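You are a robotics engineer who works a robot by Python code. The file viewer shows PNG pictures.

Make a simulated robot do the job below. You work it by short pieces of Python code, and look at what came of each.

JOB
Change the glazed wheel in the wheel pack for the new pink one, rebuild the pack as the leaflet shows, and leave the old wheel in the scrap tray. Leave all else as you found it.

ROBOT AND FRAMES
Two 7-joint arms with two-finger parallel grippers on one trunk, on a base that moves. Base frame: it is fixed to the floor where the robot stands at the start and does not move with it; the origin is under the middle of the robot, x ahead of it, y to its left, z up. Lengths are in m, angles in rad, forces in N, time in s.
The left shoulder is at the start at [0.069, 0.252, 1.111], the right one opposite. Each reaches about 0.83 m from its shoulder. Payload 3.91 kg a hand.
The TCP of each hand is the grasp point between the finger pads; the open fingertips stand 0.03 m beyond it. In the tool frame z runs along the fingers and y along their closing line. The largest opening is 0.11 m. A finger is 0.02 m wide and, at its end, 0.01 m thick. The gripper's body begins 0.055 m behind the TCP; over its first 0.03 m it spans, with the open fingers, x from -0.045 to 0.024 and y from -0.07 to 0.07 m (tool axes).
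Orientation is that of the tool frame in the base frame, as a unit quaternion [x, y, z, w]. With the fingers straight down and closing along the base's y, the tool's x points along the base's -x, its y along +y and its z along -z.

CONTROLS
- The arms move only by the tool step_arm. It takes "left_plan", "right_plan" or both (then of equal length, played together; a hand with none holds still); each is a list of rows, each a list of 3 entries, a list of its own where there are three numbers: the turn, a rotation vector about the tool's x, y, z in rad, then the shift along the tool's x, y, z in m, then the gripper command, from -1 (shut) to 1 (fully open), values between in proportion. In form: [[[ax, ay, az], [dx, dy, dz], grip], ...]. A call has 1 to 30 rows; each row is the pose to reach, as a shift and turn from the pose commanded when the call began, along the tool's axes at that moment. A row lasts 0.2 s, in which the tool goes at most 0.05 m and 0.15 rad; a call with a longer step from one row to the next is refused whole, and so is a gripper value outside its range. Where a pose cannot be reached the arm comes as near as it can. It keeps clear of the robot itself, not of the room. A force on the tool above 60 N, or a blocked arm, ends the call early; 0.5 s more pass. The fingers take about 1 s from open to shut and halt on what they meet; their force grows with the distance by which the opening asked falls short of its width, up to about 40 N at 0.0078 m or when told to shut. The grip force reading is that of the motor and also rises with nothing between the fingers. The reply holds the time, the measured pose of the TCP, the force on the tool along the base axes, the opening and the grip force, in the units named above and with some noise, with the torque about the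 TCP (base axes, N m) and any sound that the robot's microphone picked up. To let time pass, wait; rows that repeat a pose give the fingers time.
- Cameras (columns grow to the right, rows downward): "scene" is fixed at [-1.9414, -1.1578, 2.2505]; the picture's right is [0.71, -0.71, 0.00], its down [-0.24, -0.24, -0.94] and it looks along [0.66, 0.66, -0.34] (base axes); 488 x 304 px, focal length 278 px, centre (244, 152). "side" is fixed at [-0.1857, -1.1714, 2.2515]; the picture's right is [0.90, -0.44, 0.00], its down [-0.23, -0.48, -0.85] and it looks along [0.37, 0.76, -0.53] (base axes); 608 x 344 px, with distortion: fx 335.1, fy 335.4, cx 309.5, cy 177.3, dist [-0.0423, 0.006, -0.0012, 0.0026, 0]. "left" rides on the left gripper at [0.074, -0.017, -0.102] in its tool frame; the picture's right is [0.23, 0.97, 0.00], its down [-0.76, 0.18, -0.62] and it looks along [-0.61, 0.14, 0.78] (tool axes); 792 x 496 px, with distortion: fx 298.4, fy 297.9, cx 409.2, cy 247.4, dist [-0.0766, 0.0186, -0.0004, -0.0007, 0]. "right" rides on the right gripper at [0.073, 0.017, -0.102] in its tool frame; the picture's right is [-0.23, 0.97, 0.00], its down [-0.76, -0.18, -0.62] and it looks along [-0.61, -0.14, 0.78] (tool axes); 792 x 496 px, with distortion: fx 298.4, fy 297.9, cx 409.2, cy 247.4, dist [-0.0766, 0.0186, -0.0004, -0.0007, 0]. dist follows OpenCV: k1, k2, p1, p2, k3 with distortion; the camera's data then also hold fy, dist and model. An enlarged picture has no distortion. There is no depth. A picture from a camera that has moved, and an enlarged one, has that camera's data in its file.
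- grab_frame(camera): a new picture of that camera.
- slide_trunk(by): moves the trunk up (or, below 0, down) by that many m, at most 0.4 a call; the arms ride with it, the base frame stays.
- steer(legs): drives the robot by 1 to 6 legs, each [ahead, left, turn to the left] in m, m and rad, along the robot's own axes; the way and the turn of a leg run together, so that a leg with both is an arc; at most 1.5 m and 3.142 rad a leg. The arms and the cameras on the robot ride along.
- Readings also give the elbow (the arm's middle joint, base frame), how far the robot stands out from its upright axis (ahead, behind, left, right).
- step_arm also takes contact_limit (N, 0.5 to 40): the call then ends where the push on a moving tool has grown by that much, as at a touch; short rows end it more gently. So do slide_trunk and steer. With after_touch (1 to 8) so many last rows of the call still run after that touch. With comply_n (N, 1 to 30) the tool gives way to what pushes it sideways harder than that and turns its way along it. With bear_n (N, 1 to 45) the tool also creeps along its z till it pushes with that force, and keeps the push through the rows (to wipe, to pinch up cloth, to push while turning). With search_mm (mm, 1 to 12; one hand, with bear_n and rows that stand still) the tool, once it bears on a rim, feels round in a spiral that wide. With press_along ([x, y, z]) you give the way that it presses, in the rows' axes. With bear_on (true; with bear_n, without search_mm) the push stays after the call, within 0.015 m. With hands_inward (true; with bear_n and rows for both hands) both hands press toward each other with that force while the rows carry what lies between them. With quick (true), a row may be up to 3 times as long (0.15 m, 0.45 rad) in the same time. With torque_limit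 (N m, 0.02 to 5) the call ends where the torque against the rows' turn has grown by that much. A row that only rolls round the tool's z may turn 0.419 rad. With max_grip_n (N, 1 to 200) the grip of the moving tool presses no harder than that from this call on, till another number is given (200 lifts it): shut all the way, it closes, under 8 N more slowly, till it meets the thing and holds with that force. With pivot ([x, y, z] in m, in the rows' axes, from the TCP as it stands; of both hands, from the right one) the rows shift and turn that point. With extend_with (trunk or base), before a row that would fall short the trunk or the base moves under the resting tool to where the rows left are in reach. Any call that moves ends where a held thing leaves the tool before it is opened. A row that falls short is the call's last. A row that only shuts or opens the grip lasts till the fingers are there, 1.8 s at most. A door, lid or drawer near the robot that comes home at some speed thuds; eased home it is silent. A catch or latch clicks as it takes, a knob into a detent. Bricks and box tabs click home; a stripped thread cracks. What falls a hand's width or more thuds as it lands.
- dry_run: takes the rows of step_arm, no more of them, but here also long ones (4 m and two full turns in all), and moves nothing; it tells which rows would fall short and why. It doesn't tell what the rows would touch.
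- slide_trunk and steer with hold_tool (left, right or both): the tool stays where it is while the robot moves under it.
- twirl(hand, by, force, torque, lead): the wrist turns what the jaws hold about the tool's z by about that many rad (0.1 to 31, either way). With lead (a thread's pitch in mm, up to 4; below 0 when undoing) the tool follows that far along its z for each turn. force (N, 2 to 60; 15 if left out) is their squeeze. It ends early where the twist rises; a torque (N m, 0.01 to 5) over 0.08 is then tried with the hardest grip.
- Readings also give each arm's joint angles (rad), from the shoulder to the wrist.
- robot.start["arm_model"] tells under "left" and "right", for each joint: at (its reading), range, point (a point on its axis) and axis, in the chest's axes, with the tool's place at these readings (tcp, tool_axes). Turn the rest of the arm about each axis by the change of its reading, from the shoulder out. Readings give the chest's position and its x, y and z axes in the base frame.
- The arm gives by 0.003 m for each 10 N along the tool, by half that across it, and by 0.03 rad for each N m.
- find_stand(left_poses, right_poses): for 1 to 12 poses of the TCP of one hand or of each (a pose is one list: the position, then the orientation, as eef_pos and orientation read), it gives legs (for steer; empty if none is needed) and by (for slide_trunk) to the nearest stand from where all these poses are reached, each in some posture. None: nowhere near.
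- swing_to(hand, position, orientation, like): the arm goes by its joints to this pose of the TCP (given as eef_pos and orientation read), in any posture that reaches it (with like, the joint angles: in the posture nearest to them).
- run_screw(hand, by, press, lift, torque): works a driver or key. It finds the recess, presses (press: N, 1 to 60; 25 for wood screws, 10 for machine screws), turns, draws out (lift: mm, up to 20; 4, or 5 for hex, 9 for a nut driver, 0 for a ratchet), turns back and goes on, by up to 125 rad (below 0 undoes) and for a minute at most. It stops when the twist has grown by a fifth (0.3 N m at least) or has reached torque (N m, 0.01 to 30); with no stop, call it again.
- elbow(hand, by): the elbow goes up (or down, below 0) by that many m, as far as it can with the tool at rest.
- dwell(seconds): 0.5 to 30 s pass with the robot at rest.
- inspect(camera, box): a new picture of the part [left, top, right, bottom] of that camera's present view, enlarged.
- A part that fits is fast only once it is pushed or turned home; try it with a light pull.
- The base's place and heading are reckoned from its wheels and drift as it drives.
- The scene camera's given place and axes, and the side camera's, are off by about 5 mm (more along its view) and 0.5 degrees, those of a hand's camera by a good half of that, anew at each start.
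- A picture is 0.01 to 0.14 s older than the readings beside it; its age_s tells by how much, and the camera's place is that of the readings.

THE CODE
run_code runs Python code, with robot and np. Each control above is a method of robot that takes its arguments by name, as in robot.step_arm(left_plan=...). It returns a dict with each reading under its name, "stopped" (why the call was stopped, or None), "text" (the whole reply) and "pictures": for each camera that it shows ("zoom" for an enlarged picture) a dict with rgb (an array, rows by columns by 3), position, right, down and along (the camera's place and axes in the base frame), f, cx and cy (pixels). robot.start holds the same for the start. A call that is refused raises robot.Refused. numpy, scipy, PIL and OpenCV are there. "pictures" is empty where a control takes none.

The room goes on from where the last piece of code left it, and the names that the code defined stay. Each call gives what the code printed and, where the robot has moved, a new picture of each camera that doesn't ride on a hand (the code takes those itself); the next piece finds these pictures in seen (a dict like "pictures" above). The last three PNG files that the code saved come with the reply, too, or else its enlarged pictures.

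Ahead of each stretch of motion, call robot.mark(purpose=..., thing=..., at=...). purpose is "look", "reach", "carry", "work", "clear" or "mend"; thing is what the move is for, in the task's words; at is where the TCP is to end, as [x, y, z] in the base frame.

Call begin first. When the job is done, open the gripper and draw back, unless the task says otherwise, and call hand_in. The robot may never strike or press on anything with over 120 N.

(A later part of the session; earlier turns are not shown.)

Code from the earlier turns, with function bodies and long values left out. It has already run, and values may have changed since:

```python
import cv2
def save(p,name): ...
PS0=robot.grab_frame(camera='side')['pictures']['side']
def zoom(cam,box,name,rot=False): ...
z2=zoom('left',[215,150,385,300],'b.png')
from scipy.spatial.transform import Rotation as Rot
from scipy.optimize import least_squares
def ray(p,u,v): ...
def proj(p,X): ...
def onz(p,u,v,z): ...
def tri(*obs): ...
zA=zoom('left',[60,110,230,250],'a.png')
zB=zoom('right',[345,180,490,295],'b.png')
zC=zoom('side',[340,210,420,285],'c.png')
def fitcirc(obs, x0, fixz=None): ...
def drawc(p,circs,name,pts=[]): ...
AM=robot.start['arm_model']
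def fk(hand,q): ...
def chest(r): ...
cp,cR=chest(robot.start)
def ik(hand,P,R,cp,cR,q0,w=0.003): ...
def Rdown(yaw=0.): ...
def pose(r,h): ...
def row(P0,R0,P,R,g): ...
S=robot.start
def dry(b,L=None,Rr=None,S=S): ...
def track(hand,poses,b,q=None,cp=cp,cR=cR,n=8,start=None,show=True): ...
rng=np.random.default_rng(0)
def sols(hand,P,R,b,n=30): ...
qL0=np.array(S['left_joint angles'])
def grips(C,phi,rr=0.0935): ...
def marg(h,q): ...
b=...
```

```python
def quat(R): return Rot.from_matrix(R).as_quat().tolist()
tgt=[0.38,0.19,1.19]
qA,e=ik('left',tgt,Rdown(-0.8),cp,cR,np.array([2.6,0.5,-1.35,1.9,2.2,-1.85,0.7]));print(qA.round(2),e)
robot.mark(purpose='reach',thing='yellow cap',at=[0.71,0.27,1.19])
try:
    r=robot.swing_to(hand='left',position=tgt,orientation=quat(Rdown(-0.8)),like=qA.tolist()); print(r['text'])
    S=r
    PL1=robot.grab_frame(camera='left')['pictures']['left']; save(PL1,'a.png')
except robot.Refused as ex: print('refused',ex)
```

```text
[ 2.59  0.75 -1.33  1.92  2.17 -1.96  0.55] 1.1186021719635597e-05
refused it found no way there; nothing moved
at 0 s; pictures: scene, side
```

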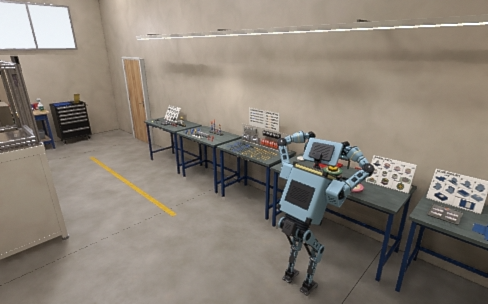

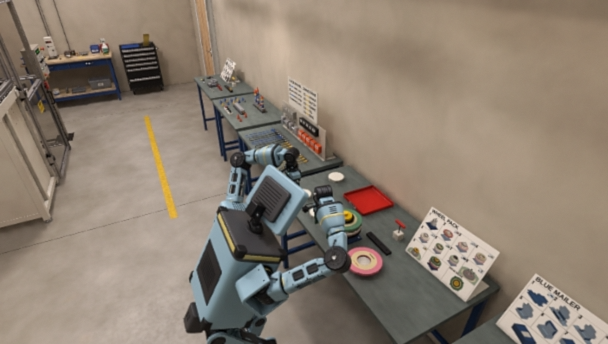

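```python
def devi(hand,q0,q1,c=cp,R=cR):
    Ps=np.array([c+R@fk(hand,q0+(q1-q0)*s)[0] for s in np.linspace(0,1,15)])
    a,bb=Ps[0],Ps[-1]; d=bb-a; t=np.clip((Ps-a)@d/(d@d+1e-9),0,1)
    return float(np.linalg.norm(Ps-(a+t[:,None]*d),axis=1).max()), float(min(a[2],bb[2])-Ps[:,2].min())
cands=[]
for x in (0.33,0.38):
  for y in (0.2,0.27,0.34):
    for z in (1.13,1.17):
      for j3 in (-1.2,-1.6):
        q,e=ik('left',[x,y,z],Rdown(-0.8),cp,cR,np.array([2.6,0.8,j3,1.9,2.2,-1.8,0.6]))
        d=devi('left',qL0,q)
        if e<1e-3: cands.append((round(d[0],3),round(d[1],3),[x,y,z],q.round(2).tolist(),marg('left',q)))
for c_ in sorted(cands): print(c_)
```

```text
(0.141, 0.011, [0.33, 0.34, 1.13], [2.67, 1.29, -1.48, 2.19, 2.12, -1.99, 0.23], 'j6:0.02')
(0.142, 0.011, [0.33, 0.34, 1.13], [2.69, 1.29, -1.5, 2.19, 2.12, -1.98, 0.23], 'j6:0.02')
(0.16, 0.019, [0.38, 0.34, 1.13], [2.56, 1.2, -1.44, 2.04, 2.02, -1.99, 0.16], 'j6:0.02')
(0.161, 0.039, [0.38, 0.34, 1.17], [2.82, 1.14, -1.66, 1.95, 2.11, -1.99, 0.11], 'j6:0.02')
(0.161, 0.039, [0.38, 0.34, 1.17], [2.82, 1.14, -1.66, 1.95, 2.11, -1.99, 0.11], 'j6:0.02')
(0.162, 0.02, [0.38, 0.34, 1.13], [2.65, 1.2, -1.55, 2.04, 2.03, -1.95, 0.14], 'j6:0.05')
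(0.179, 0.023, [0.33, 0.27, 1.17], [2.63, 1.05, -1.33, 2.14, 2.24, -1.99, 0.47], 'j6:0.02')
(0.18, 0.009, [0.33, 0.27, 1.13], [2.5, 1.09, -1.28, 2.23, 2.17, -1.94, 0.49], 'j6:0.06')
(0.182, 0.022, [0.33, 0.27, 1.17], [2.74, 1.06, -1.46, 2.14, 2.25, -1.94, 0.43], 'j6:0.07')
(0.184, 0.008, [0.33, 0.27, 1.13], [2.69, 1.1, -1.5, 2.23, 2.19, -1.87, 0.43], 'j6:0.14')
(0.202, 0.002, [0.33, 0.2, 1.13], [2.69, 0.89, -1.5, 2.22, 2.22, -1.75, 0.61], 'j6:0.25')
(0.203, 0.006, [0.33, 0.2, 1.13], [2.52, 0.87, -1.31, 2.22, 2.18, -1.85, 0.67], 'j6:0.16')
(0.203, 0.019, [0.38, 0.27, 1.13], [2.46, 1.02, -1.32, 2.08, 2.06, -1.95, 0.38], 'j6:0.06')
(0.204, 0.035, [0.38, 0.27, 1.17], [2.6, 0.98, -1.39, 1.99, 2.13, -1.99, 0.36], 'j6:0.02')
(0.204, 0.035, [0.38, 0.27, 1.17], [2.7, 0.99, -1.5, 1.99, 2.15, -1.94, 0.32], 'j6:0.07')
(0.205, 0.018, [0.38, 0.27, 1.13], [2.64, 1.03, -1.54, 2.08, 2.09, -1.86, 0.33], 'j6:0.14')
(0.205, 0.019, [0.33, 0.2, 1.17], [2.75, 0.86, -1.47, 2.12, 2.28, -1.83, 0.59], 'j6:0.18')
(0.206, 0.022, [0.33, 0.2, 1.17], [2.59, 0.84, -1.28, 2.12, 2.25, -1.92, 0.66], 'j6:0.09')
(0.218, 0.015, [0.38, 0.2, 1.13], [2.64, 0.84, -1.54, 2.07, 2.12, -1.78, 0.49], 'j6:0.23')
(0.219, 0.033, [0.38, 0.2, 1.17], [2.69, 0.81, -1.5, 1.98, 2.19, -1.85, 0.47], 'j6:0.16')
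(0.221, 0.019, [0.38, 0.2, 1.13], [2.48, 0.83, -1.35, 2.07, 2.08, -1.87, 0.55], 'j6:0.13')
(0.222, 0.037, [0.38, 0.2, 1.17], [2.54, 0.79, -1.32, 1.98, 2.14, -1.94, 0.54], 'j6:0.06')
at 0 s; pictures: none, as the robot has not moved
```

```python
for tgt,seed in (([0.33,0.27,1.14],[2.65,1.1,-1.45,2.2,2.19,-1.88,0.44]),([0.33,0.33,1.13],[2.75,1.27,-1.57,2.19,2.12,-1.95,0.23])):
    qA,e=ik('left',tgt,Rdown(-0.8),cp,cR,np.array(seed));print(qA.round(2),e,devi('left',qL0,qA))
    robot.mark(purpose='reach',thing='yellow cap',at=tgt)
    try:
        r=robot.swing_to(hand='left',position=tgt,orientation=quat(Rdown(-0.8)),like=qA.tolist()); print(r['text'])
        S=r
        PL1=robot.grab_frame(camera='left')['pictures']['left']; save(PL1,'a.png'); break
    except robot.Refused as ex: print('refused',ex)
```

```text
[ 2.66  1.09 -1.45  2.21  2.2  -1.9   0.44] 1.0119392617567458e-06 (0.18285931443035452, 0.010859047469048644)
t: 6.2
left_eef_pos: [0.3309, 0.27, 1.1409]
left_orientation: [0.39, 0.921, 0.001, 0.0]
left_force: [-0.7, -0.4, -1.1]
left_torque: [0.01, 0.0, -0.03]
left_opening: 0.1098
left_finger_force: 0.1
left_joint angles: [2.611, 1.08, -1.374, 2.21, 2.201, -1.927, 0.469]
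left_elbow: [0.2244, 0.5326, 1.2069]
right_eef_pos: [0.4215, -0.0957, 1.2112]
right_orientation: [0.001, 1.0, 0.001, 0.0]
right_force: [-0.7, -0.4, 0.2]
right_torque: [0.02, 0.01, 0.0]
right_opening: 0.11
right_finger_force: 0.1
right_joint angles: [2.538, 0.414, -1.258, 1.63, -1.075, 2.004, -1.742]
right_elbow: [0.3495, -0.3587, 1.2571]
trunk travel left (down, up): [-0.375, 0.139]
robot x, y, heading: [-0.0016, -0.0023, 0.003]
stands out: [0.468, 0.3, 0.6, 0.432]
chest position: [0.0513, -0.0004, 1.1184]
chest axes: [[0.8741, 0.0, -0.4857], [0.0, 1.0, 0.0], [0.4857, 0.0, 0.8741]]
at 6 s; pictures: scene, side, a.png
```

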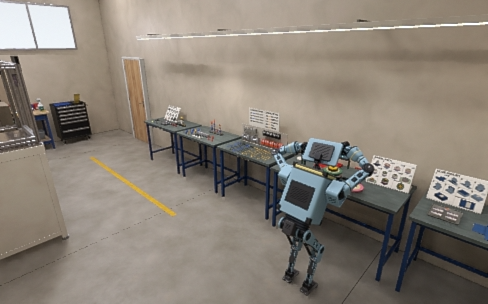

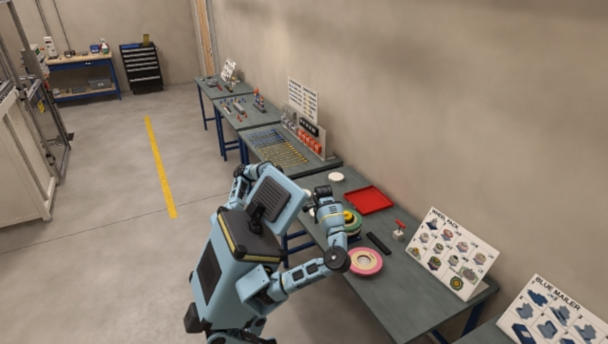

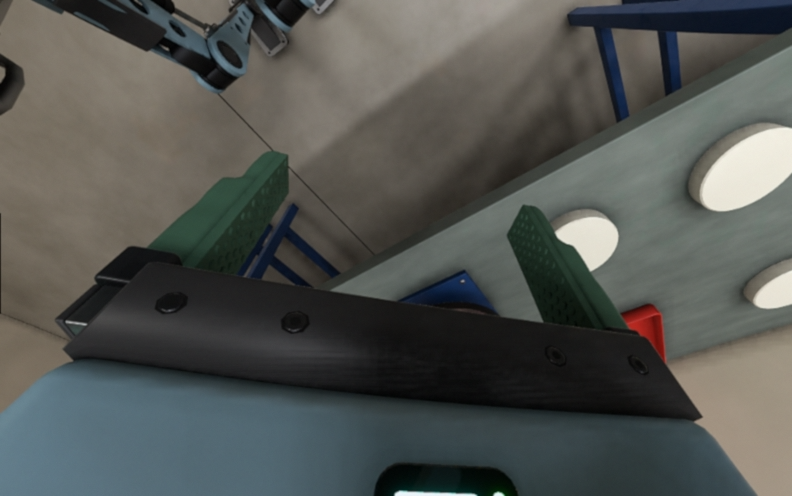

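```python
robot.mark(purpose='reach',thing='yellow cap',at=[0.66,0.35,1.14])
r=robot.steer(legs=[[0.33,0.08,0]]); print(r['text']); S=r
def grab(c): return robot.grab_frame(camera=c)['pictures'][c]
PL2=grab('left');PR2=grab('right'); save(PL2,'a.png'); save(PR2,'b.png')
```

```text
t: 8.8
left_eef_pos: [0.6573, 0.3481, 1.1409]
left_orientation: [0.39, 0.921, 0.001, -0.001]
left_force: [-0.4, -0.2, 0.5]
left_torque: [0.0, 0.02, -0.02]
left_opening: 0.1098
left_finger_force: 0.1
left_joint angles: [2.609, 1.082, -1.372, 2.21, 2.201, -1.927, 0.469]
left_elbow: [0.5469, 0.612, 1.2048]
right_eef_pos: [0.7491, -0.0155, 1.2096]
right_orientation: [0.002, 1.0, 0.001, 0.0]
right_force: [-0.4, 0.4, -0.5]
right_torque: [0.01, 0.01, -0.01]
right_opening: 0.11
right_finger_force: 0.0
right_joint angles: [2.538, 0.414, -1.258, 1.63, -1.075, 2.004, -1.742]
right_elbow: [0.6772, -0.2817, 1.2599]
trunk travel left (down, up): [-0.374, 0.141]
robot x, y, heading: [0.3233, 0.0821, 0.003]
stands out: [0.468, 0.3, 0.6, 0.432]
chest position: [0.378, 0.0801, 1.1198]
chest axes: [[0.8739, -0.0008, -0.4861], [0.0009, 1.0, -0.0001], [0.4861, -0.0004, 0.8739]]
at 9 s; pictures: scene, side, a.png, b.png
```

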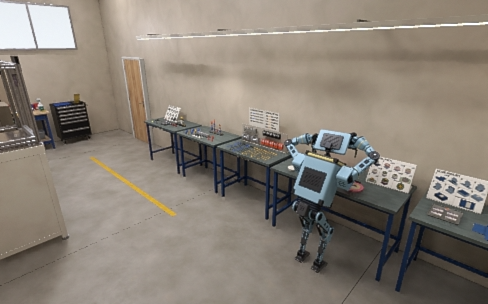

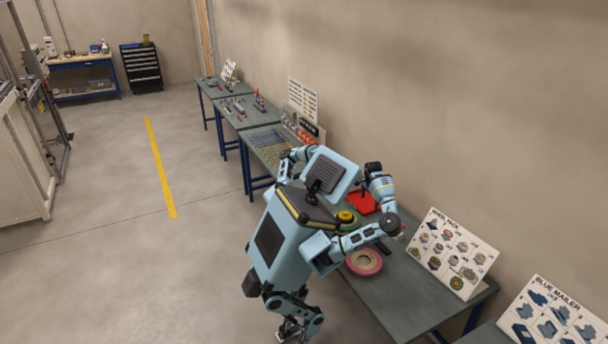

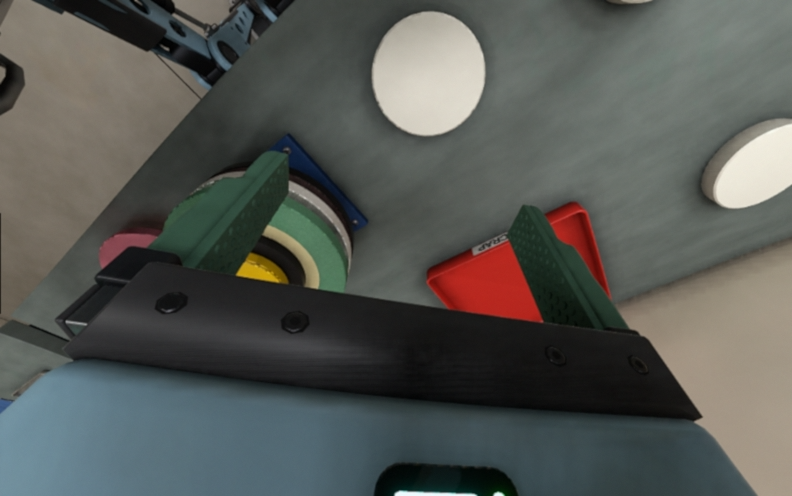

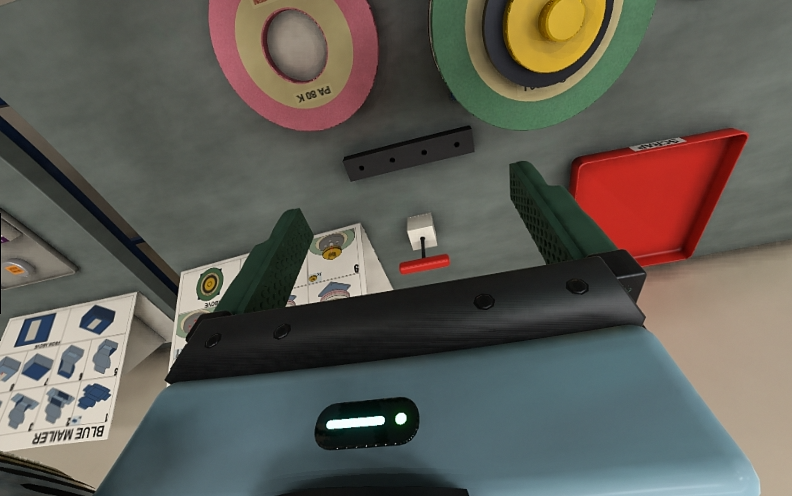

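```python
zR2=zoom('right',[420,0,660,135],'a.png')
zL2=zoom('left',[160,130,380,300],'b.png')
zS2=zoom('side',[322,200,378,235],'c.png')
```

```text
at 9 s; pictures: a.png, b.png, c.png
```

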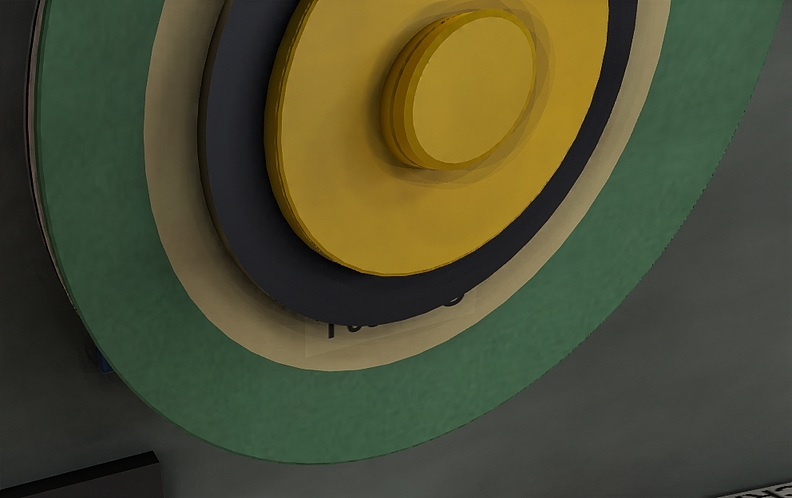

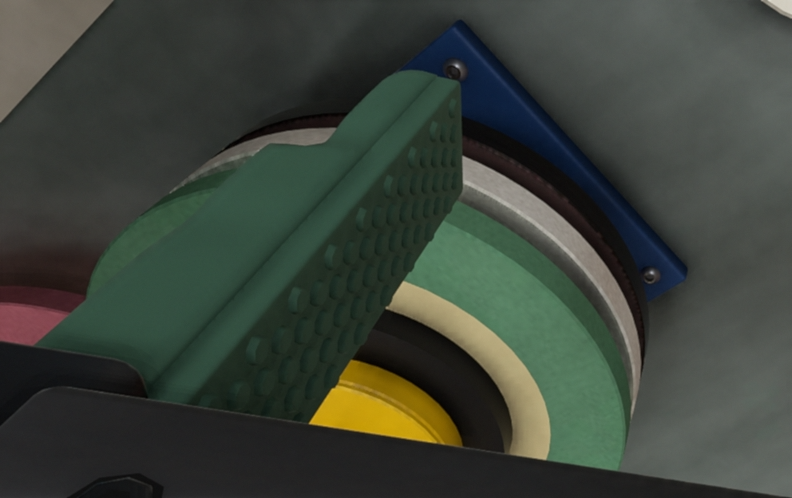

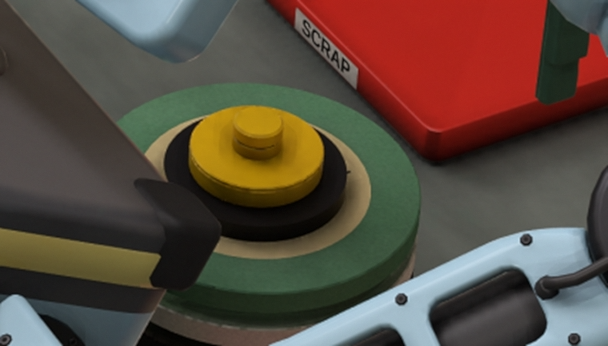

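```python
lab=fitcirc([(zR2,[(144,140),(165,0),(200,300),(330,371),(500,298),(620,150),(670,0)]),(zL2,[(405,281),(480,322),(530,380),(550,445)])],[.7,.12,.98,.07]);print('label',lab)
gr=fitcirc([(zR2,[(41,120),(48,0),(80,305),(320,463),(500,410),(660,258),(780,0)]),(zL2,[(450,221),(530,274),(600,360),(626,440),(90,290),(150,218)])],[.7,.12,.98,.1]);print('green',gr)
C=lab[0]
def fitconc(p,pts,C,z0,r0):
    def res(q): return [np.hypot(*(onz(p,u,v,q[0])[:2]-C[:2]))-q[1] for u,v in pts]
    s=least_squares(res,[z0,r0]); return s.x,np.std(s.fun)
print('flange top',fitconc(zR2,[(206,140),(233,0),(270,285),(365,322),(500,270),(600,130),(637,0)],C,1,.05))
print('cap disc top',fitconc(zR2,[(277,140),(312,0),(390,274),(500,235),(580,120),(608,10),(315,238)],C,1,.04))
print('knob top',fitconc(zR2,[(414,120),(450,162),(533,60),(495,15),(440,40),(505,135)],C,1,.012))
for nm,pts in dict(green=[(421,200),(250,83),(130,112),(290,289),(380,252),(370,115)],label=[(371,187),(143,160),(270,259),(340,232)],flange=[(346,175),(164,165),(270,225),(320,208)],cap=[(189,145),(324,155),(255,106),(257,193)],knob=[(233,122),(283,124),(258,107),(258,139)]).items():
    print(nm,[fitcirc([(zS2,pts)],[.7,.12,z,.05],fixz=z)[0] for z in (0.98,1.0,1.02,1.04)])
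```

```text
label (array([0.698 , 0.1177, 0.9903, 0.069 ]), np.float64(0.0012709566275639773))
green (array([0.6945, 0.1187, 0.9917, 0.1007]), np.float64(0.0026684945235972927))
flange top (array([1.0038, 0.0542]), np.float64(0.0009909498586668293))
cap disc top (array([1.0189, 0.0397]), np.float64(0.0010765783836470203))
knob top (array([1.039 , 0.0134]), np.float64(0.0012002027870944305))
green [array([0.6992, 0.1447, 0.98  , 0.0988]), array([0.6853, 0.124 , 1.    , 0.0972]), array([0.6714, 0.1033, 1.02  , 0.0957]), array([0.6575, 0.0826, 1.04  , 0.0941])]
label [array([0.6969, 0.1436, 0.98  , 0.0696]), array([0.683 , 0.1229, 1.    , 0.0685]), array([0.6691, 0.1022, 1.02  , 0.0674]), array([0.6552, 0.0815, 1.04  , 0.0664])]
flange [array([0.7055, 0.1569, 0.98  , 0.0553]), array([0.6915, 0.136 , 1.    , 0.0545]), array([0.6775, 0.1151, 1.02  , 0.0536]), array([0.6635, 0.0942, 1.04  , 0.0527])]
cap [array([0.7156, 0.1707, 0.98  , 0.0422]), array([0.7014, 0.1496, 1.    , 0.0416]), array([0.6873, 0.1285, 1.02  , 0.0409]), array([0.6731, 0.1074, 1.04  , 0.0402])]
knob [array([0.7299, 0.1923, 0.98  , 0.0159]), array([0.7155, 0.1709, 1.    , 0.0156]), array([0.7011, 0.1494, 1.02  , 0.0154]), array([0.6867, 0.128 , 1.04  , 0.0151])]
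at 9 s; pictures: none, as the robot has not moved
```

```python
z=zoom('right',[275,215,385,305],'a.png',rot=True)
zK2=zoom('right',[370,200,480,285],'b.png')
zRk2=zoom('right',[335,110,485,195],'c.png')
```

```text
at 9 s; pictures: a.png, b.png, c.png
```

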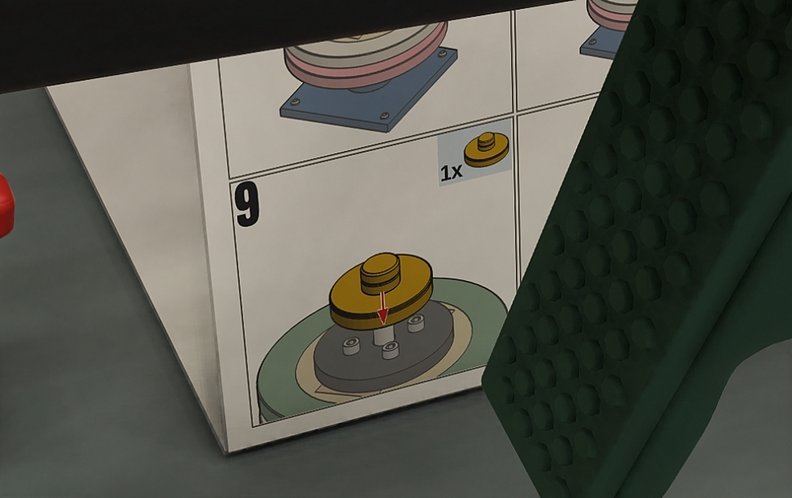

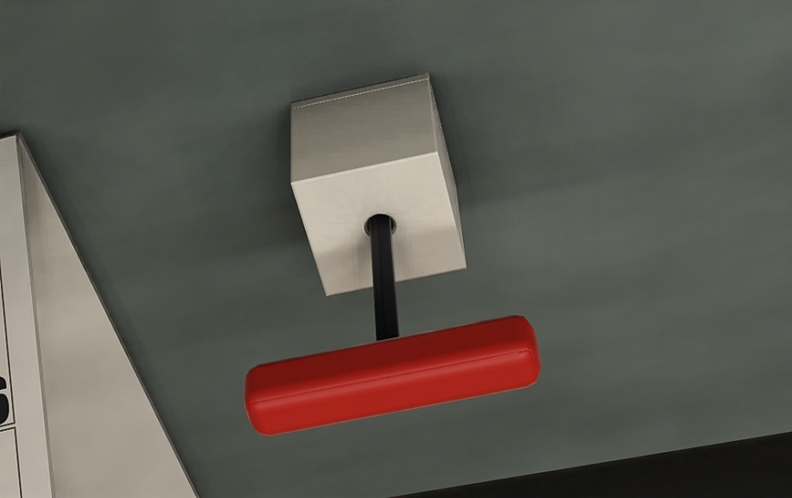

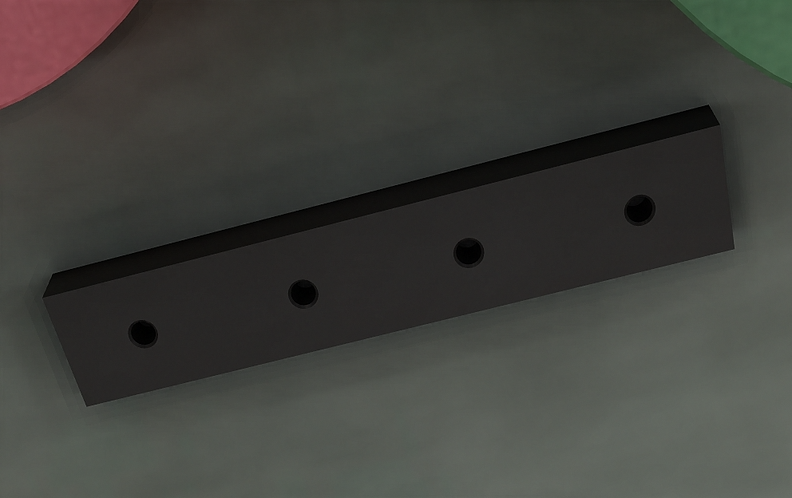

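```python
from scipy.spatial.transform import Slerp
CMD={h:pose(S,h) for h in ('left','right')}; GR={'left':1.,'right':1.}
def gcmd(w): return float(np.clip(2*w/0.11-1,-1,1))
def yawof(R): return float(np.arctan2(-R[1,0],-R[0,0]))
def densify(P0,R0,g0,wps,blend):
    # dense polyline with rounded corners; wps: (P,R,grip)
    Ps=[np.array(P0,float)]+[np.array(w[0],float) for w in wps]; Rs=[R0]+[w[1] for w in wps]; gs=[g0]+[w[2] for w in wps]
    L=[max(np.linalg.norm(Ps[i+1]-Ps[i]),Rot.from_matrix(Rs[i].T@Rs[i+1]).magnitude()/3.0,1e-4) for i in range(len(wps))]
    s=np.r_[0,np.cumsum(L)]; sl=Slerp(s,Rot.from_matrix(np.array(Rs))); Ps=np.array(Ps)
    def at(u):
        u=min(max(u,0),s[-1]); P=np.array([np.interp(u,s,Ps[:,k]) for k in range(3)])
        for i in range(1,len(s)-1):
            bl=min(blend,L[i-1]/2,L[i]/2)
            if bl>0 and abs(u-s[i])<bl:
                t=(u-s[i]+bl)/(2*bl); A=Ps[i]+(Ps[i-1]-Ps[i])*bl/L[i-1]; B=Ps[i]+(Ps[i+1]-Ps[i])*bl/L[i]
                P=(1-t)**2*A+2*t*(1-t)*Ps[i]+t*t*B
        return P,sl(u).as_matrix(),float(np.interp(u,s,gs))
    return at,s[-1]
def ease(n):
    if n<=2: return np.arange(1,n+1)/n
    w=np.minimum(np.minimum(np.arange(1,n+1),np.arange(n,0,-1))/2.5,1.0); return np.cumsum(w)/w.sum()
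def brief(r,hs=('left','right')):
    print('t',r['t'],'stopped:',r['stopped'])
    for h in hs:
        P,R=pose(r,h); print(' ',h,P,'yaw %.3f'%yawof(R),'z',R[:,2].round(3),'F',r[h+'_force'],'T',r[h+'_torque'],'open',r[h+'_opening'],'gf',r[h+'_finger_force'],'q',np.round(r[h+'_joint angles'],2))
    ex=[l for l in r['text'].split('\n') if not l.startswith(('t:','left_','right_','trunk travel','robot x','stands out','chest '))]
    if ex: print('  >>',' | '.join(ex))
def plan(left=None,right=None,v=0.04,blend=0.04,hold=0,n=None):
    hs={h:w for h,w in (('left',left),('right',right)) if w}
    ds={h:densify(*CMD[h],GR[h],[(w[0],w[1] if w[1] is not None else CMD[h][1],(w[2] if len(w)>2 and w[2] is not None else GR[h])) for w in ws],blend) for h,ws in hs.items()}
    Lm=max(d[1] for d in ds.values())
    if n is None:
        n=1
        while np.max(np.diff(np.r_[0,ease(n)]))*Lm>v: n+=1
    out={h:[d[0](u*d[1]) for u in ease(n)] for h,d in ds.items()}
    for h in out: out[h]+= [out[h][-1]]*hold
    return out
def run(out,dry=False,quiet=False,**kw):
    global S
    n=len(next(iter(out.values())))
    if dry:
        k=max(1,int(np.ceil(n/30))); idx=list(range(n-1,-1,-k))[::-1]
        print(robot.dry_run(**{h+'_plan':[row(*CMD[h],*o[i]) for i in idx] for h,o in out.items()})['text']); return
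    for i0 in range(0,n,30):
        r=robot.step_arm(**{h+'_plan':[row(*CMD[h],*x) for x in o[i0:i0+30]] for h,o in out.items()},**kw)
        S=r
        for h,o in out.items():
            P,R,g=o[i0:i0+30][-1]; GR[h]=g
            Pm,Rm=pose(r,h)
            if r['stopped'] or np.linalg.norm(Pm-P)>0.012 or any(k in kw for k in ('bear_n','comply_n')): CMD[h]=(Pm,Rm)
            else: CMD[h]=(P,R)
        if r['stopped']: break
    if not quiet: brief(r,tuple(out))
    return r
def move(left=None,right=None,v=0.04,blend=0.04,hold=0,n=None,dry=False,**kw):
    return run(plan(left,right,v,blend,hold,n),dry=dry,**kw)
def sync(r,hs=('left','right')):
    global S
    S=r
    for h in hs: CMD[h]=pose(r,h)
for h,p in (('left',PL2),('right',PR2)):
    P,R=pose(S,h); print(h,R.T@(p['position']-P),R.T@p['along'])
print('leaflet',onz(PS0,406,250,.84),onz(PS0,466,302,.84),onz(PR2,362,224,.84),onz(PR2,181,271,.84))
print('key hole',onz(zK2,380,225,.885),'block front',onz(zK2,291,102,.84),onz(zK2,429,73,.84))
Lw=[([0.696,0.119,1.115],Rdown(-0.8),gcmd(0.06))]; Rw=[([0.96,-0.02,1.10],Rdown(-np.pi/2),gcmd(0.06))]
move(Lw,Rw,dry=True)
```

```text
left [ 0.0756 -0.0156 -0.1014] [-0.6079  0.1413  0.7813]
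right [ 0.0738  0.0172 -0.1015] [-0.6072 -0.1416  0.7819]
leaflet [ 0.9645 -0.125   0.84  ] [ 0.9931 -0.5515  0.84  ] [ 0.9646 -0.1583  0.84  ] [ 0.9891 -0.5992  0.84  ]
key hole [ 0.9912 -0.0481  0.885 ] block front [ 0.9696 -0.0712  0.84  ] [ 0.9691 -0.0261  0.84  ]
every row is in reach
at 9 s; pictures: scene, side
```

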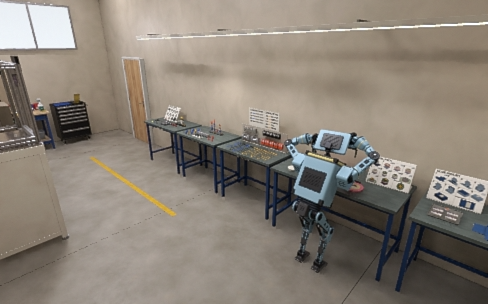

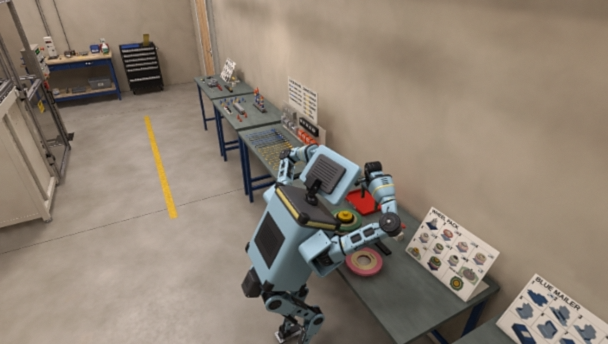

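```python
CAMLOG={'left':[],'right':[]}
def snap(h):
    p=grab(h); P,R=pose(S,h); CAMLOG[h].append((R.T@(p['position']-P),R.T@np.array([p['right'],p['down'],p['along']]).T)); return p
robot.mark(purpose='reach',thing='yellow cap',at=[0.696,0.119,1.115])
Rw=[([0.975,-0.04,1.09],Rdown(-np.pi/2),gcmd(0.06))]
r=move(Lw,Rw)
PL3=snap('left');PR3=snap('right'); save(PL3,'a.png'); save(PR3,'b.png')
print(CAMLOG['left'][-1][0],CAMLOG['right'][-1][0])
```

```text
t 12.7 stopped: None
  left [0.6959 0.1204 1.1147] yaw -0.797 z [ 0.002 -0.001 -1.   ] F [1.1, -0.5, 0.6] T [-0.03, 0.0, -0.03] open 0.06 gf 0.0 q [ 2.57  0.38 -1.48  1.93  2.09 -1.66  0.8 ]
  right [ 0.976  -0.0399  1.0909] yaw -1.574 z [-0.001 -0.004 -1.   ] F [0.0, -0.3, 0.5] T [-0.01, 0.01, -0.02] open 0.0599 gf 0.1 q [ 2.41  0.13 -1.7   0.73 -1.29  1.77 -0.96]
  >> left joints allow a turn about the tool's z of: [3.84, -2.443] | right joints allow a turn about the tool's z of: [4.014, -1.92]
[ 0.0731 -0.0161 -0.1025] [ 0.0718  0.0153 -0.1015]
at 13 s; pictures: scene, side, a.png, b.png
```

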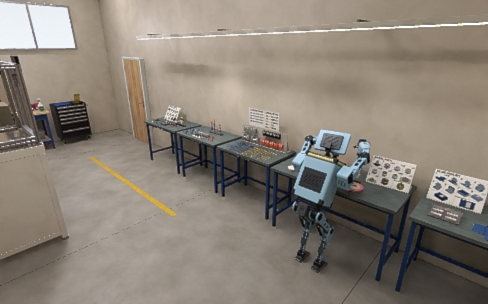

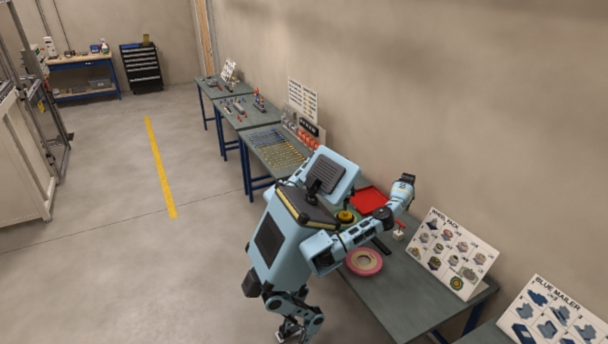

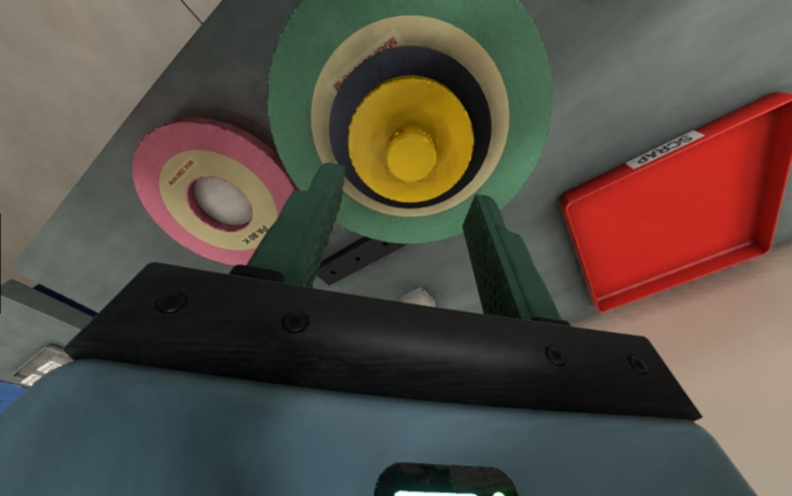

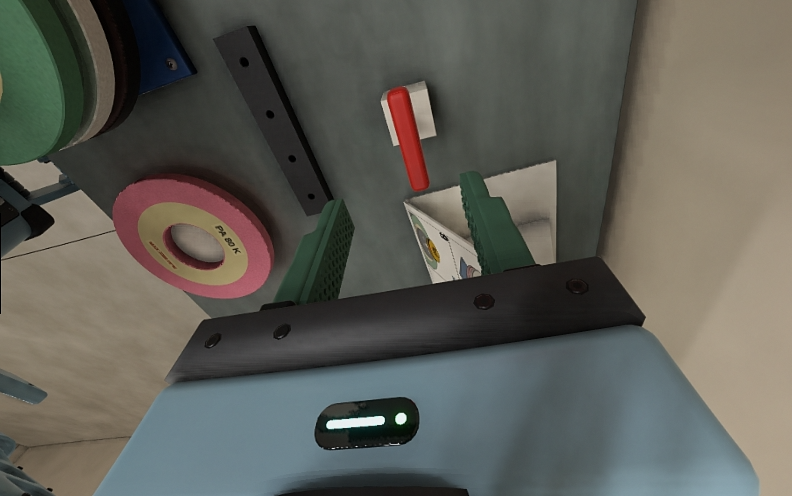

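```python
zL3=zoom('left',[260,0,560,250],'a.png')
zR3=zoom('right',[0,0,210,175],'b.png')
zK3=zoom('right',[320,70,500,225],'c.png')
```

```text
at 13 s; pictures: a.png, b.png, c.png
```

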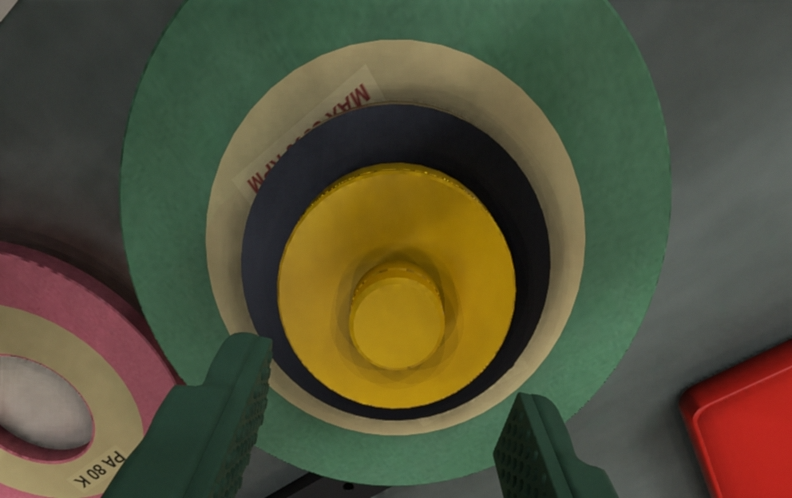

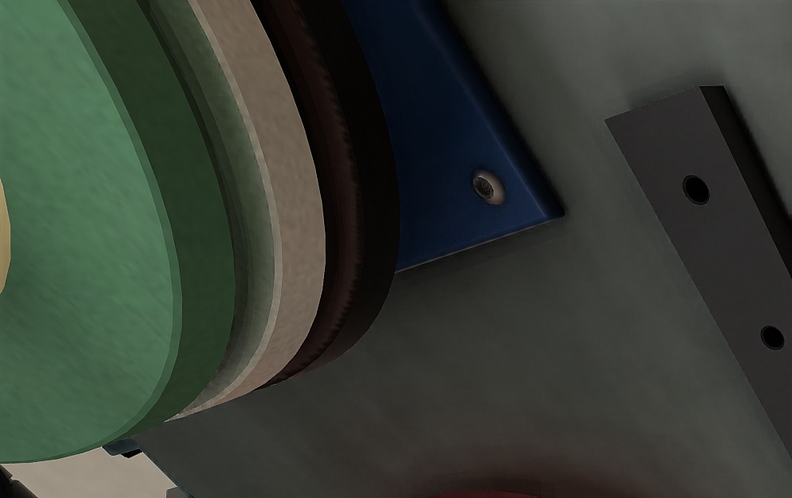

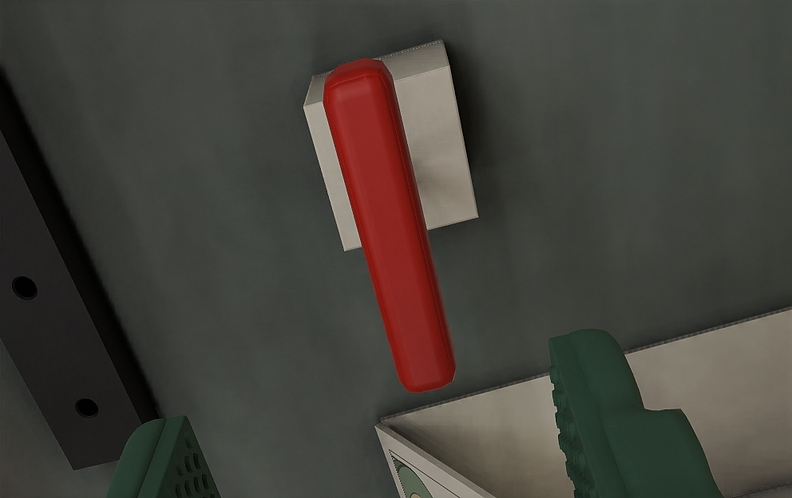

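```python
from scipy.ndimage import map_coordinates, gaussian_filter
def edgepts(p,c,k=6,n=72,minG=4.0,ang=None,sig=1.0):
    im=gaussian_filter(p['rgb'].astype(float),(sig,sig,0)); H,W=im.shape[:2]
    ts=np.linspace(0,2*np.pi,n,endpoint=False) if ang is None else np.linspace(*np.radians(ang),n)
    f=lambda t:proj(p,[c[0]+c[3]*np.cos(t),c[1]+c[3]*np.sin(t),c[2]])[0]
    out=[]
    for t in ts:
        a=f(t); tg=f(t+1e-3)-f(t-1e-3); nn=np.array([tg[1],-tg[0]])/np.linalg.norm(tg)
        s=np.arange(-k,k+.01,.25); pts=a+s[:,None]*nn
        if pts.min()<2 or pts[:,0].max()>W-3 or pts[:,1].max()>H-3: continue
        pr=np.stack([map_coordinates(im[...,j],[pts[:,1],pts[:,0]],order=1) for j in range(3)],-1)
        g=np.linalg.norm(pr[4:]-pr[:-4],axis=1); i=g.argmax()
        if g[i]<minG or i<2 or i>len(g)-3: continue
        w=np.clip(g-0.7*g[i],0,None); w[np.abs(np.arange(len(g))-i)>6]=0
        out.append(a+nn*(w@s[2:-2])/w.sum())
    return np.array(out)
def rays(p,uv):
    uv=np.atleast_2d(np.array(uv,float)); fx=p['f']; fy=p.get('fy',fx)
    if p.get('dist') is not None:
        K=np.array([[fx,0,p['cx']],[0,fy,p['cy']],[0,0,1.]]); xy=cv2.undistortPointsIter(uv[:,None,:],K,np.array(p['dist'],float),None,None,(3,100,1e-9))[:,0]
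    else: xy=(uv-[p['cx'],p['cy']])/[fx,fy]
    return np.c_[xy,np.ones(len(xy))]
def camM(p): return np.array([p['right'],p['down'],p['along']]).T
def onzs(p,uv,z):
    d=rays(p,uv)@camM(p).T; o=np.array(p['position']); return o+d*((z-o[2])/d[:,2])[:,None]
def fitc(obs,x0,fix={},scale=0.0003):
    fr=[i for i in range(4) if i not in fix]; x0=np.array(x0,float)
    for i,v in fix.items(): x0[i]=v
    def full(q): x=x0.copy(); x[fr]=q; return x
    def res(q):
        x=full(q); return np.concatenate([np.linalg.norm(onzs(p,uv,x[2])[:,:2]-x[:2],axis=1)-x[3] for p,uv in obs])
    s=least_squares(res,x0[fr],loss='cauchy',f_scale=scale,x_scale=0.001); return full(s.x),round(float(np.median(np.abs(s.fun))),5)
def autoc(p,c,fix,ks=(8,4),**kw):
    for k in ks:
        uv=edgepts(p,c,k=k,**kw); c,e=fitc([(p,uv)],c,fix)
    return c,e,uv
c0,_=fitc([(zL3,[(206,235),(585,230),(397,39),(400,435)])],[.696,.119,.99,.07],{2:.991}); cL,e,eL3=autoc(zL3,c0,{2:.991}); print('label L3',cL,e,len(eL3))
c0,_=fitc([(zR2,[(144,140),(165,0),(200,300),(330,371),(500,298),(620,150),(670,0)])],[.696,.119,.99,.07],{2:.991}); cR_,e,eR2=autoc(zR2,c0,{2:.991}); print('label R2',cR_,e,len(eR2))
print('both',fitc([(zL3,eL3),(zR2,eR2)],cL))
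c0,_=fitc([(zL3,[(121,200),(671,200),(400,485),(180,10),(610,5)])],[.696,.119,.99,.1],{2:.989}); c,e,uv=autoc(zL3,c0,{2:.989}); print('green L3',c,e)
for nm,pts,z in (('flange',[(241,265),(550,262),(400,420),(280,365),(520,355)],1.002),('cap',[(278,290),(515,285),(400,408),(320,378)],1.018),('knob',[(350,322),(444,320),(397,369),(397,277)],1.039)):
    print(nm,fitconc(zL3,pts,cL,z,.04), fitc([(zL3,pts)],[.696,.119,z,.04],{2:z}))
print('rack',[tri((zRk2,*a),(PR3,*b_)) for a,b_ in (((640,210),(244.5,62)),((469,252),(270,114.5)),((303,293),(292,158.5)),((143,333),(311,196.5)))])
print('block',tri((zK2,437,152),(zK3,304,106)),tri((zK2,291,183),(zK3,344,250)),tri((zK2,466,268),(zK3,450,66)),tri((zK2,327,295),(zK3,478,217)))
```

```text
label L3 [0.6945 0.1233 0.991  0.0736] 4e-05 68
label R2 [0.7002 0.1173 0.991  0.0689] 3e-05 42
both (array([0.6958, 0.1224, 0.986 , 0.0753]), 7e-05)
green L3 [0.6948 0.1231 0.989  0.1054] 0.00027
flange (array([1.0031, 0.0578]), np.float64(0.00033536293475509843)) (array([0.6949, 0.1232, 1.002 , 0.0581]), 8e-05)
cap (array([1.0196, 0.0419]), np.float64(0.0005333557218722683)) (array([0.6954, 0.1232, 1.018 , 0.0423]), 7e-05)
knob (array([1.0388, 0.0156]), np.float64(0.0003577135404758281)) (array([0.6947, 0.1237, 1.039 , 0.0156]), 7e-05)
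rack [(array([0.8376, 0.0359, 0.8822]), [0.001, 0.001]), (array([ 0.838 , -0.0126,  0.8825]), [0.0011, 0.0011]), (array([ 0.8387, -0.0611,  0.8823]), [0.0015, 0.0015]), (array([ 0.8395, -0.1097,  0.8825]), [0.0015, 0.0015])]
block (array([ 0.953 , -0.0233,  0.907 ]), [0.0015, 0.0015]) (array([ 0.9535, -0.0655,  0.9073]), [0.0017, 0.0017]) (array([ 0.9952, -0.0225,  0.9079]), [0.0014, 0.0014]) (array([ 0.9957, -0.0648,  0.9076]), [0.0015, 0.0015])
at 13 s; pictures: none, as the robot has not moved
```

```python
zPL3=zoom('left',[130,110,300,270],'x.png')
zPR3=zoom('right',[105,165,285,305],'x.png')
zFL3=zoom('left',[300,150,520,260],'a.png')
zFR3=zoom('right',[300,150,520,260],'b.png')
zRkL3=zoom('left',[310,225,450,315],'c.png')
```

```text
at 13 s; pictures: a.png, b.png, c.png
```

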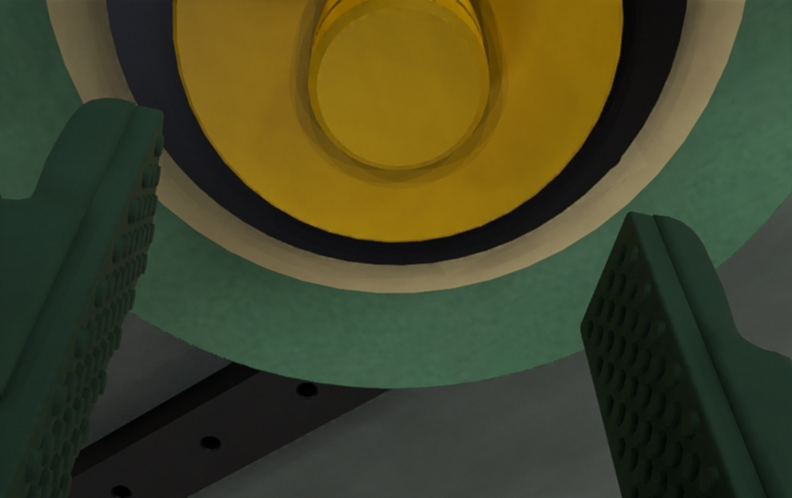

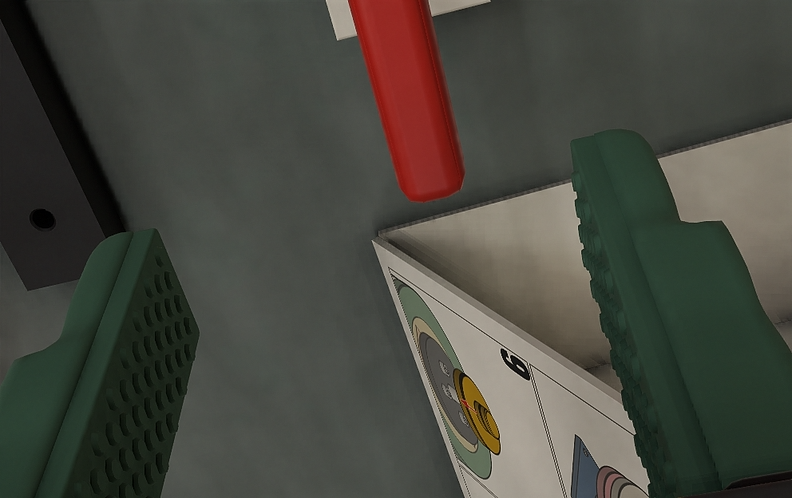

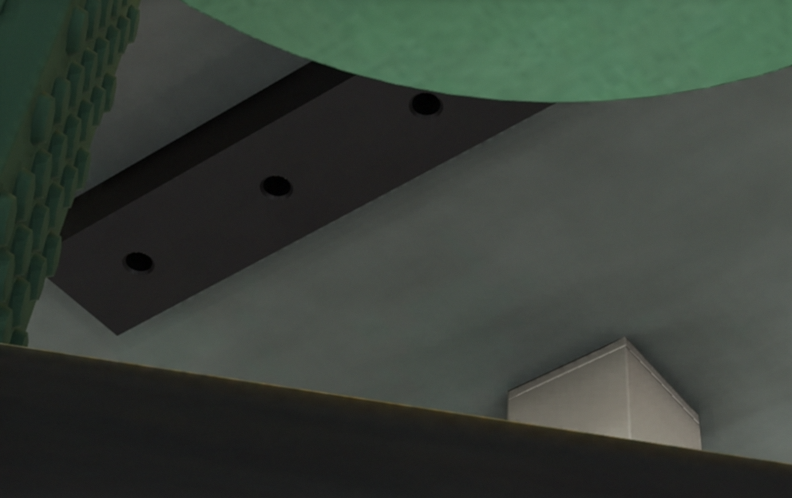

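```python
CAM0={'left':dict(t=np.array([0.074,-0.017,-0.102])),'right':dict(t=np.array([0.073,0.017,-0.102]))}
for h in CAM0: CAM0[h]['M']=CAMLOG[h][-1][1]
print(CAM0)
def autoinit(p,c,k0=14,**kw):
    uv=edgepts(p,c,k=k0,**kw); c1,e=fitc([(p,uv)],c,{2:c[2]},scale=0.0005); return autoc(p,c1,{2:c[2]},ks=(4,3),**kw)
def inl(p,c,uv,tol=0.0004): return uv[np.abs(np.linalg.norm(onzs(p,uv,c[2])[:,:2]-c[:2],axis=1)-c[3])<tol]
CO=[]
def addc(name,cam,stand,p,pts,z,tol=0.0005,**kw):
    c,_=fitc([(p,pts)],[*onzs(p,pts,z)[:,:2].mean(0),z,.07],{2:z}); c,e,uv=autoc(p,c,{2:z},ks=(5,3),**kw); uv=inl(p,c,uv,tol); print(name,cam,stand,c,e,len(uv)); CO.append((name,cam,stand,p,uv))
addc('pink','left',0,zA,[(213,210),(303,143),(557,350),(478,412)],.906)
addc('pink','right',0,zB,[(228,275),(565,270),(397,141),(397,408)],.906)
def cvt(p0,p1,pts): return proj(p1,onzs(p0,pts,0.9))
addc('pink','left',1,zPL3,cvt(PL3,zPL3,[(160,174),(192,150),(236,248),(268,200),(200,228)]),.906)
addc('pink','right',1,zPR3,cvt(PR3,zPR3,[(139,222),(170,202),(248,262),(215,285),(225,215)]),.906)
addc('pink','right',1,PR2,[(235,35),(354,55),(305,108),(250,80),(340,5)],.906)
addc('green','left',1,zL3,eL3,.991); addc('green','right',1,zR2,eR2,.991)
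addc('green','left',1,zL2,[(405,281),(480,322),(530,380),(550,445)],.991,n=120)
addc('green','left',0,z2,[(290,271),(400,293),(470,350),(490,410),(478,450)],.991,n=120)
addc('green','side',0,zS2,[(371,187),(143,160),(270,259),(340,232)],.991)
addc('pink','side',0,zC,[(175,222),(288,240),(222,187),(240,272)],.906)
```

```text
{'left': {'t': array([ 0.074, -0.017, -0.102]), 'M': array([[ 0.2245, -0.7609, -0.6087],
       [ 0.9745,  0.1744,  0.1414],
       [-0.0014, -0.625 ,  0.7806]])}, 'right': {'t': array([ 0.073,  0.017, -0.102]), 'M': array([[-0.2253, -0.7624, -0.6064],
       [ 0.9742, -0.1761, -0.1407],
       [ 0.0004, -0.6225,  0.7826]])}}
pink left 0 [ 0.6655 -0.138   0.906   0.0707] 0.00012 64
pink right 0 [ 0.6643 -0.137   0.906   0.068 ] 9e-05 72
pink left 1 [ 0.6578 -0.1369  0.906   0.0686] 0.0005 7
pink right 1 [ 0.68   -0.1211  0.906   0.0664] 6e-05 7
pink right 1 [ 0.6694 -0.1336  0.906   0.068 ] 7e-05 51
green left 1 [0.6945 0.1233 0.991  0.0736] 4e-05 68
green right 1 [0.7002 0.1173 0.991  0.0689] 3e-05 42
green left 1 [0.6948 0.1166 0.991  0.0707] 0.00014 29
green left 0 [0.7041 0.1174 0.991  0.0721] 4e-05 51
green side 0 [0.6892 0.1319 0.991  0.0701] 5e-05 43
pink side 0 [ 0.6554 -0.1308  0.906   0.0697] 5e-05 67
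at 13 s; pictures: none, as the robot has not moved
```

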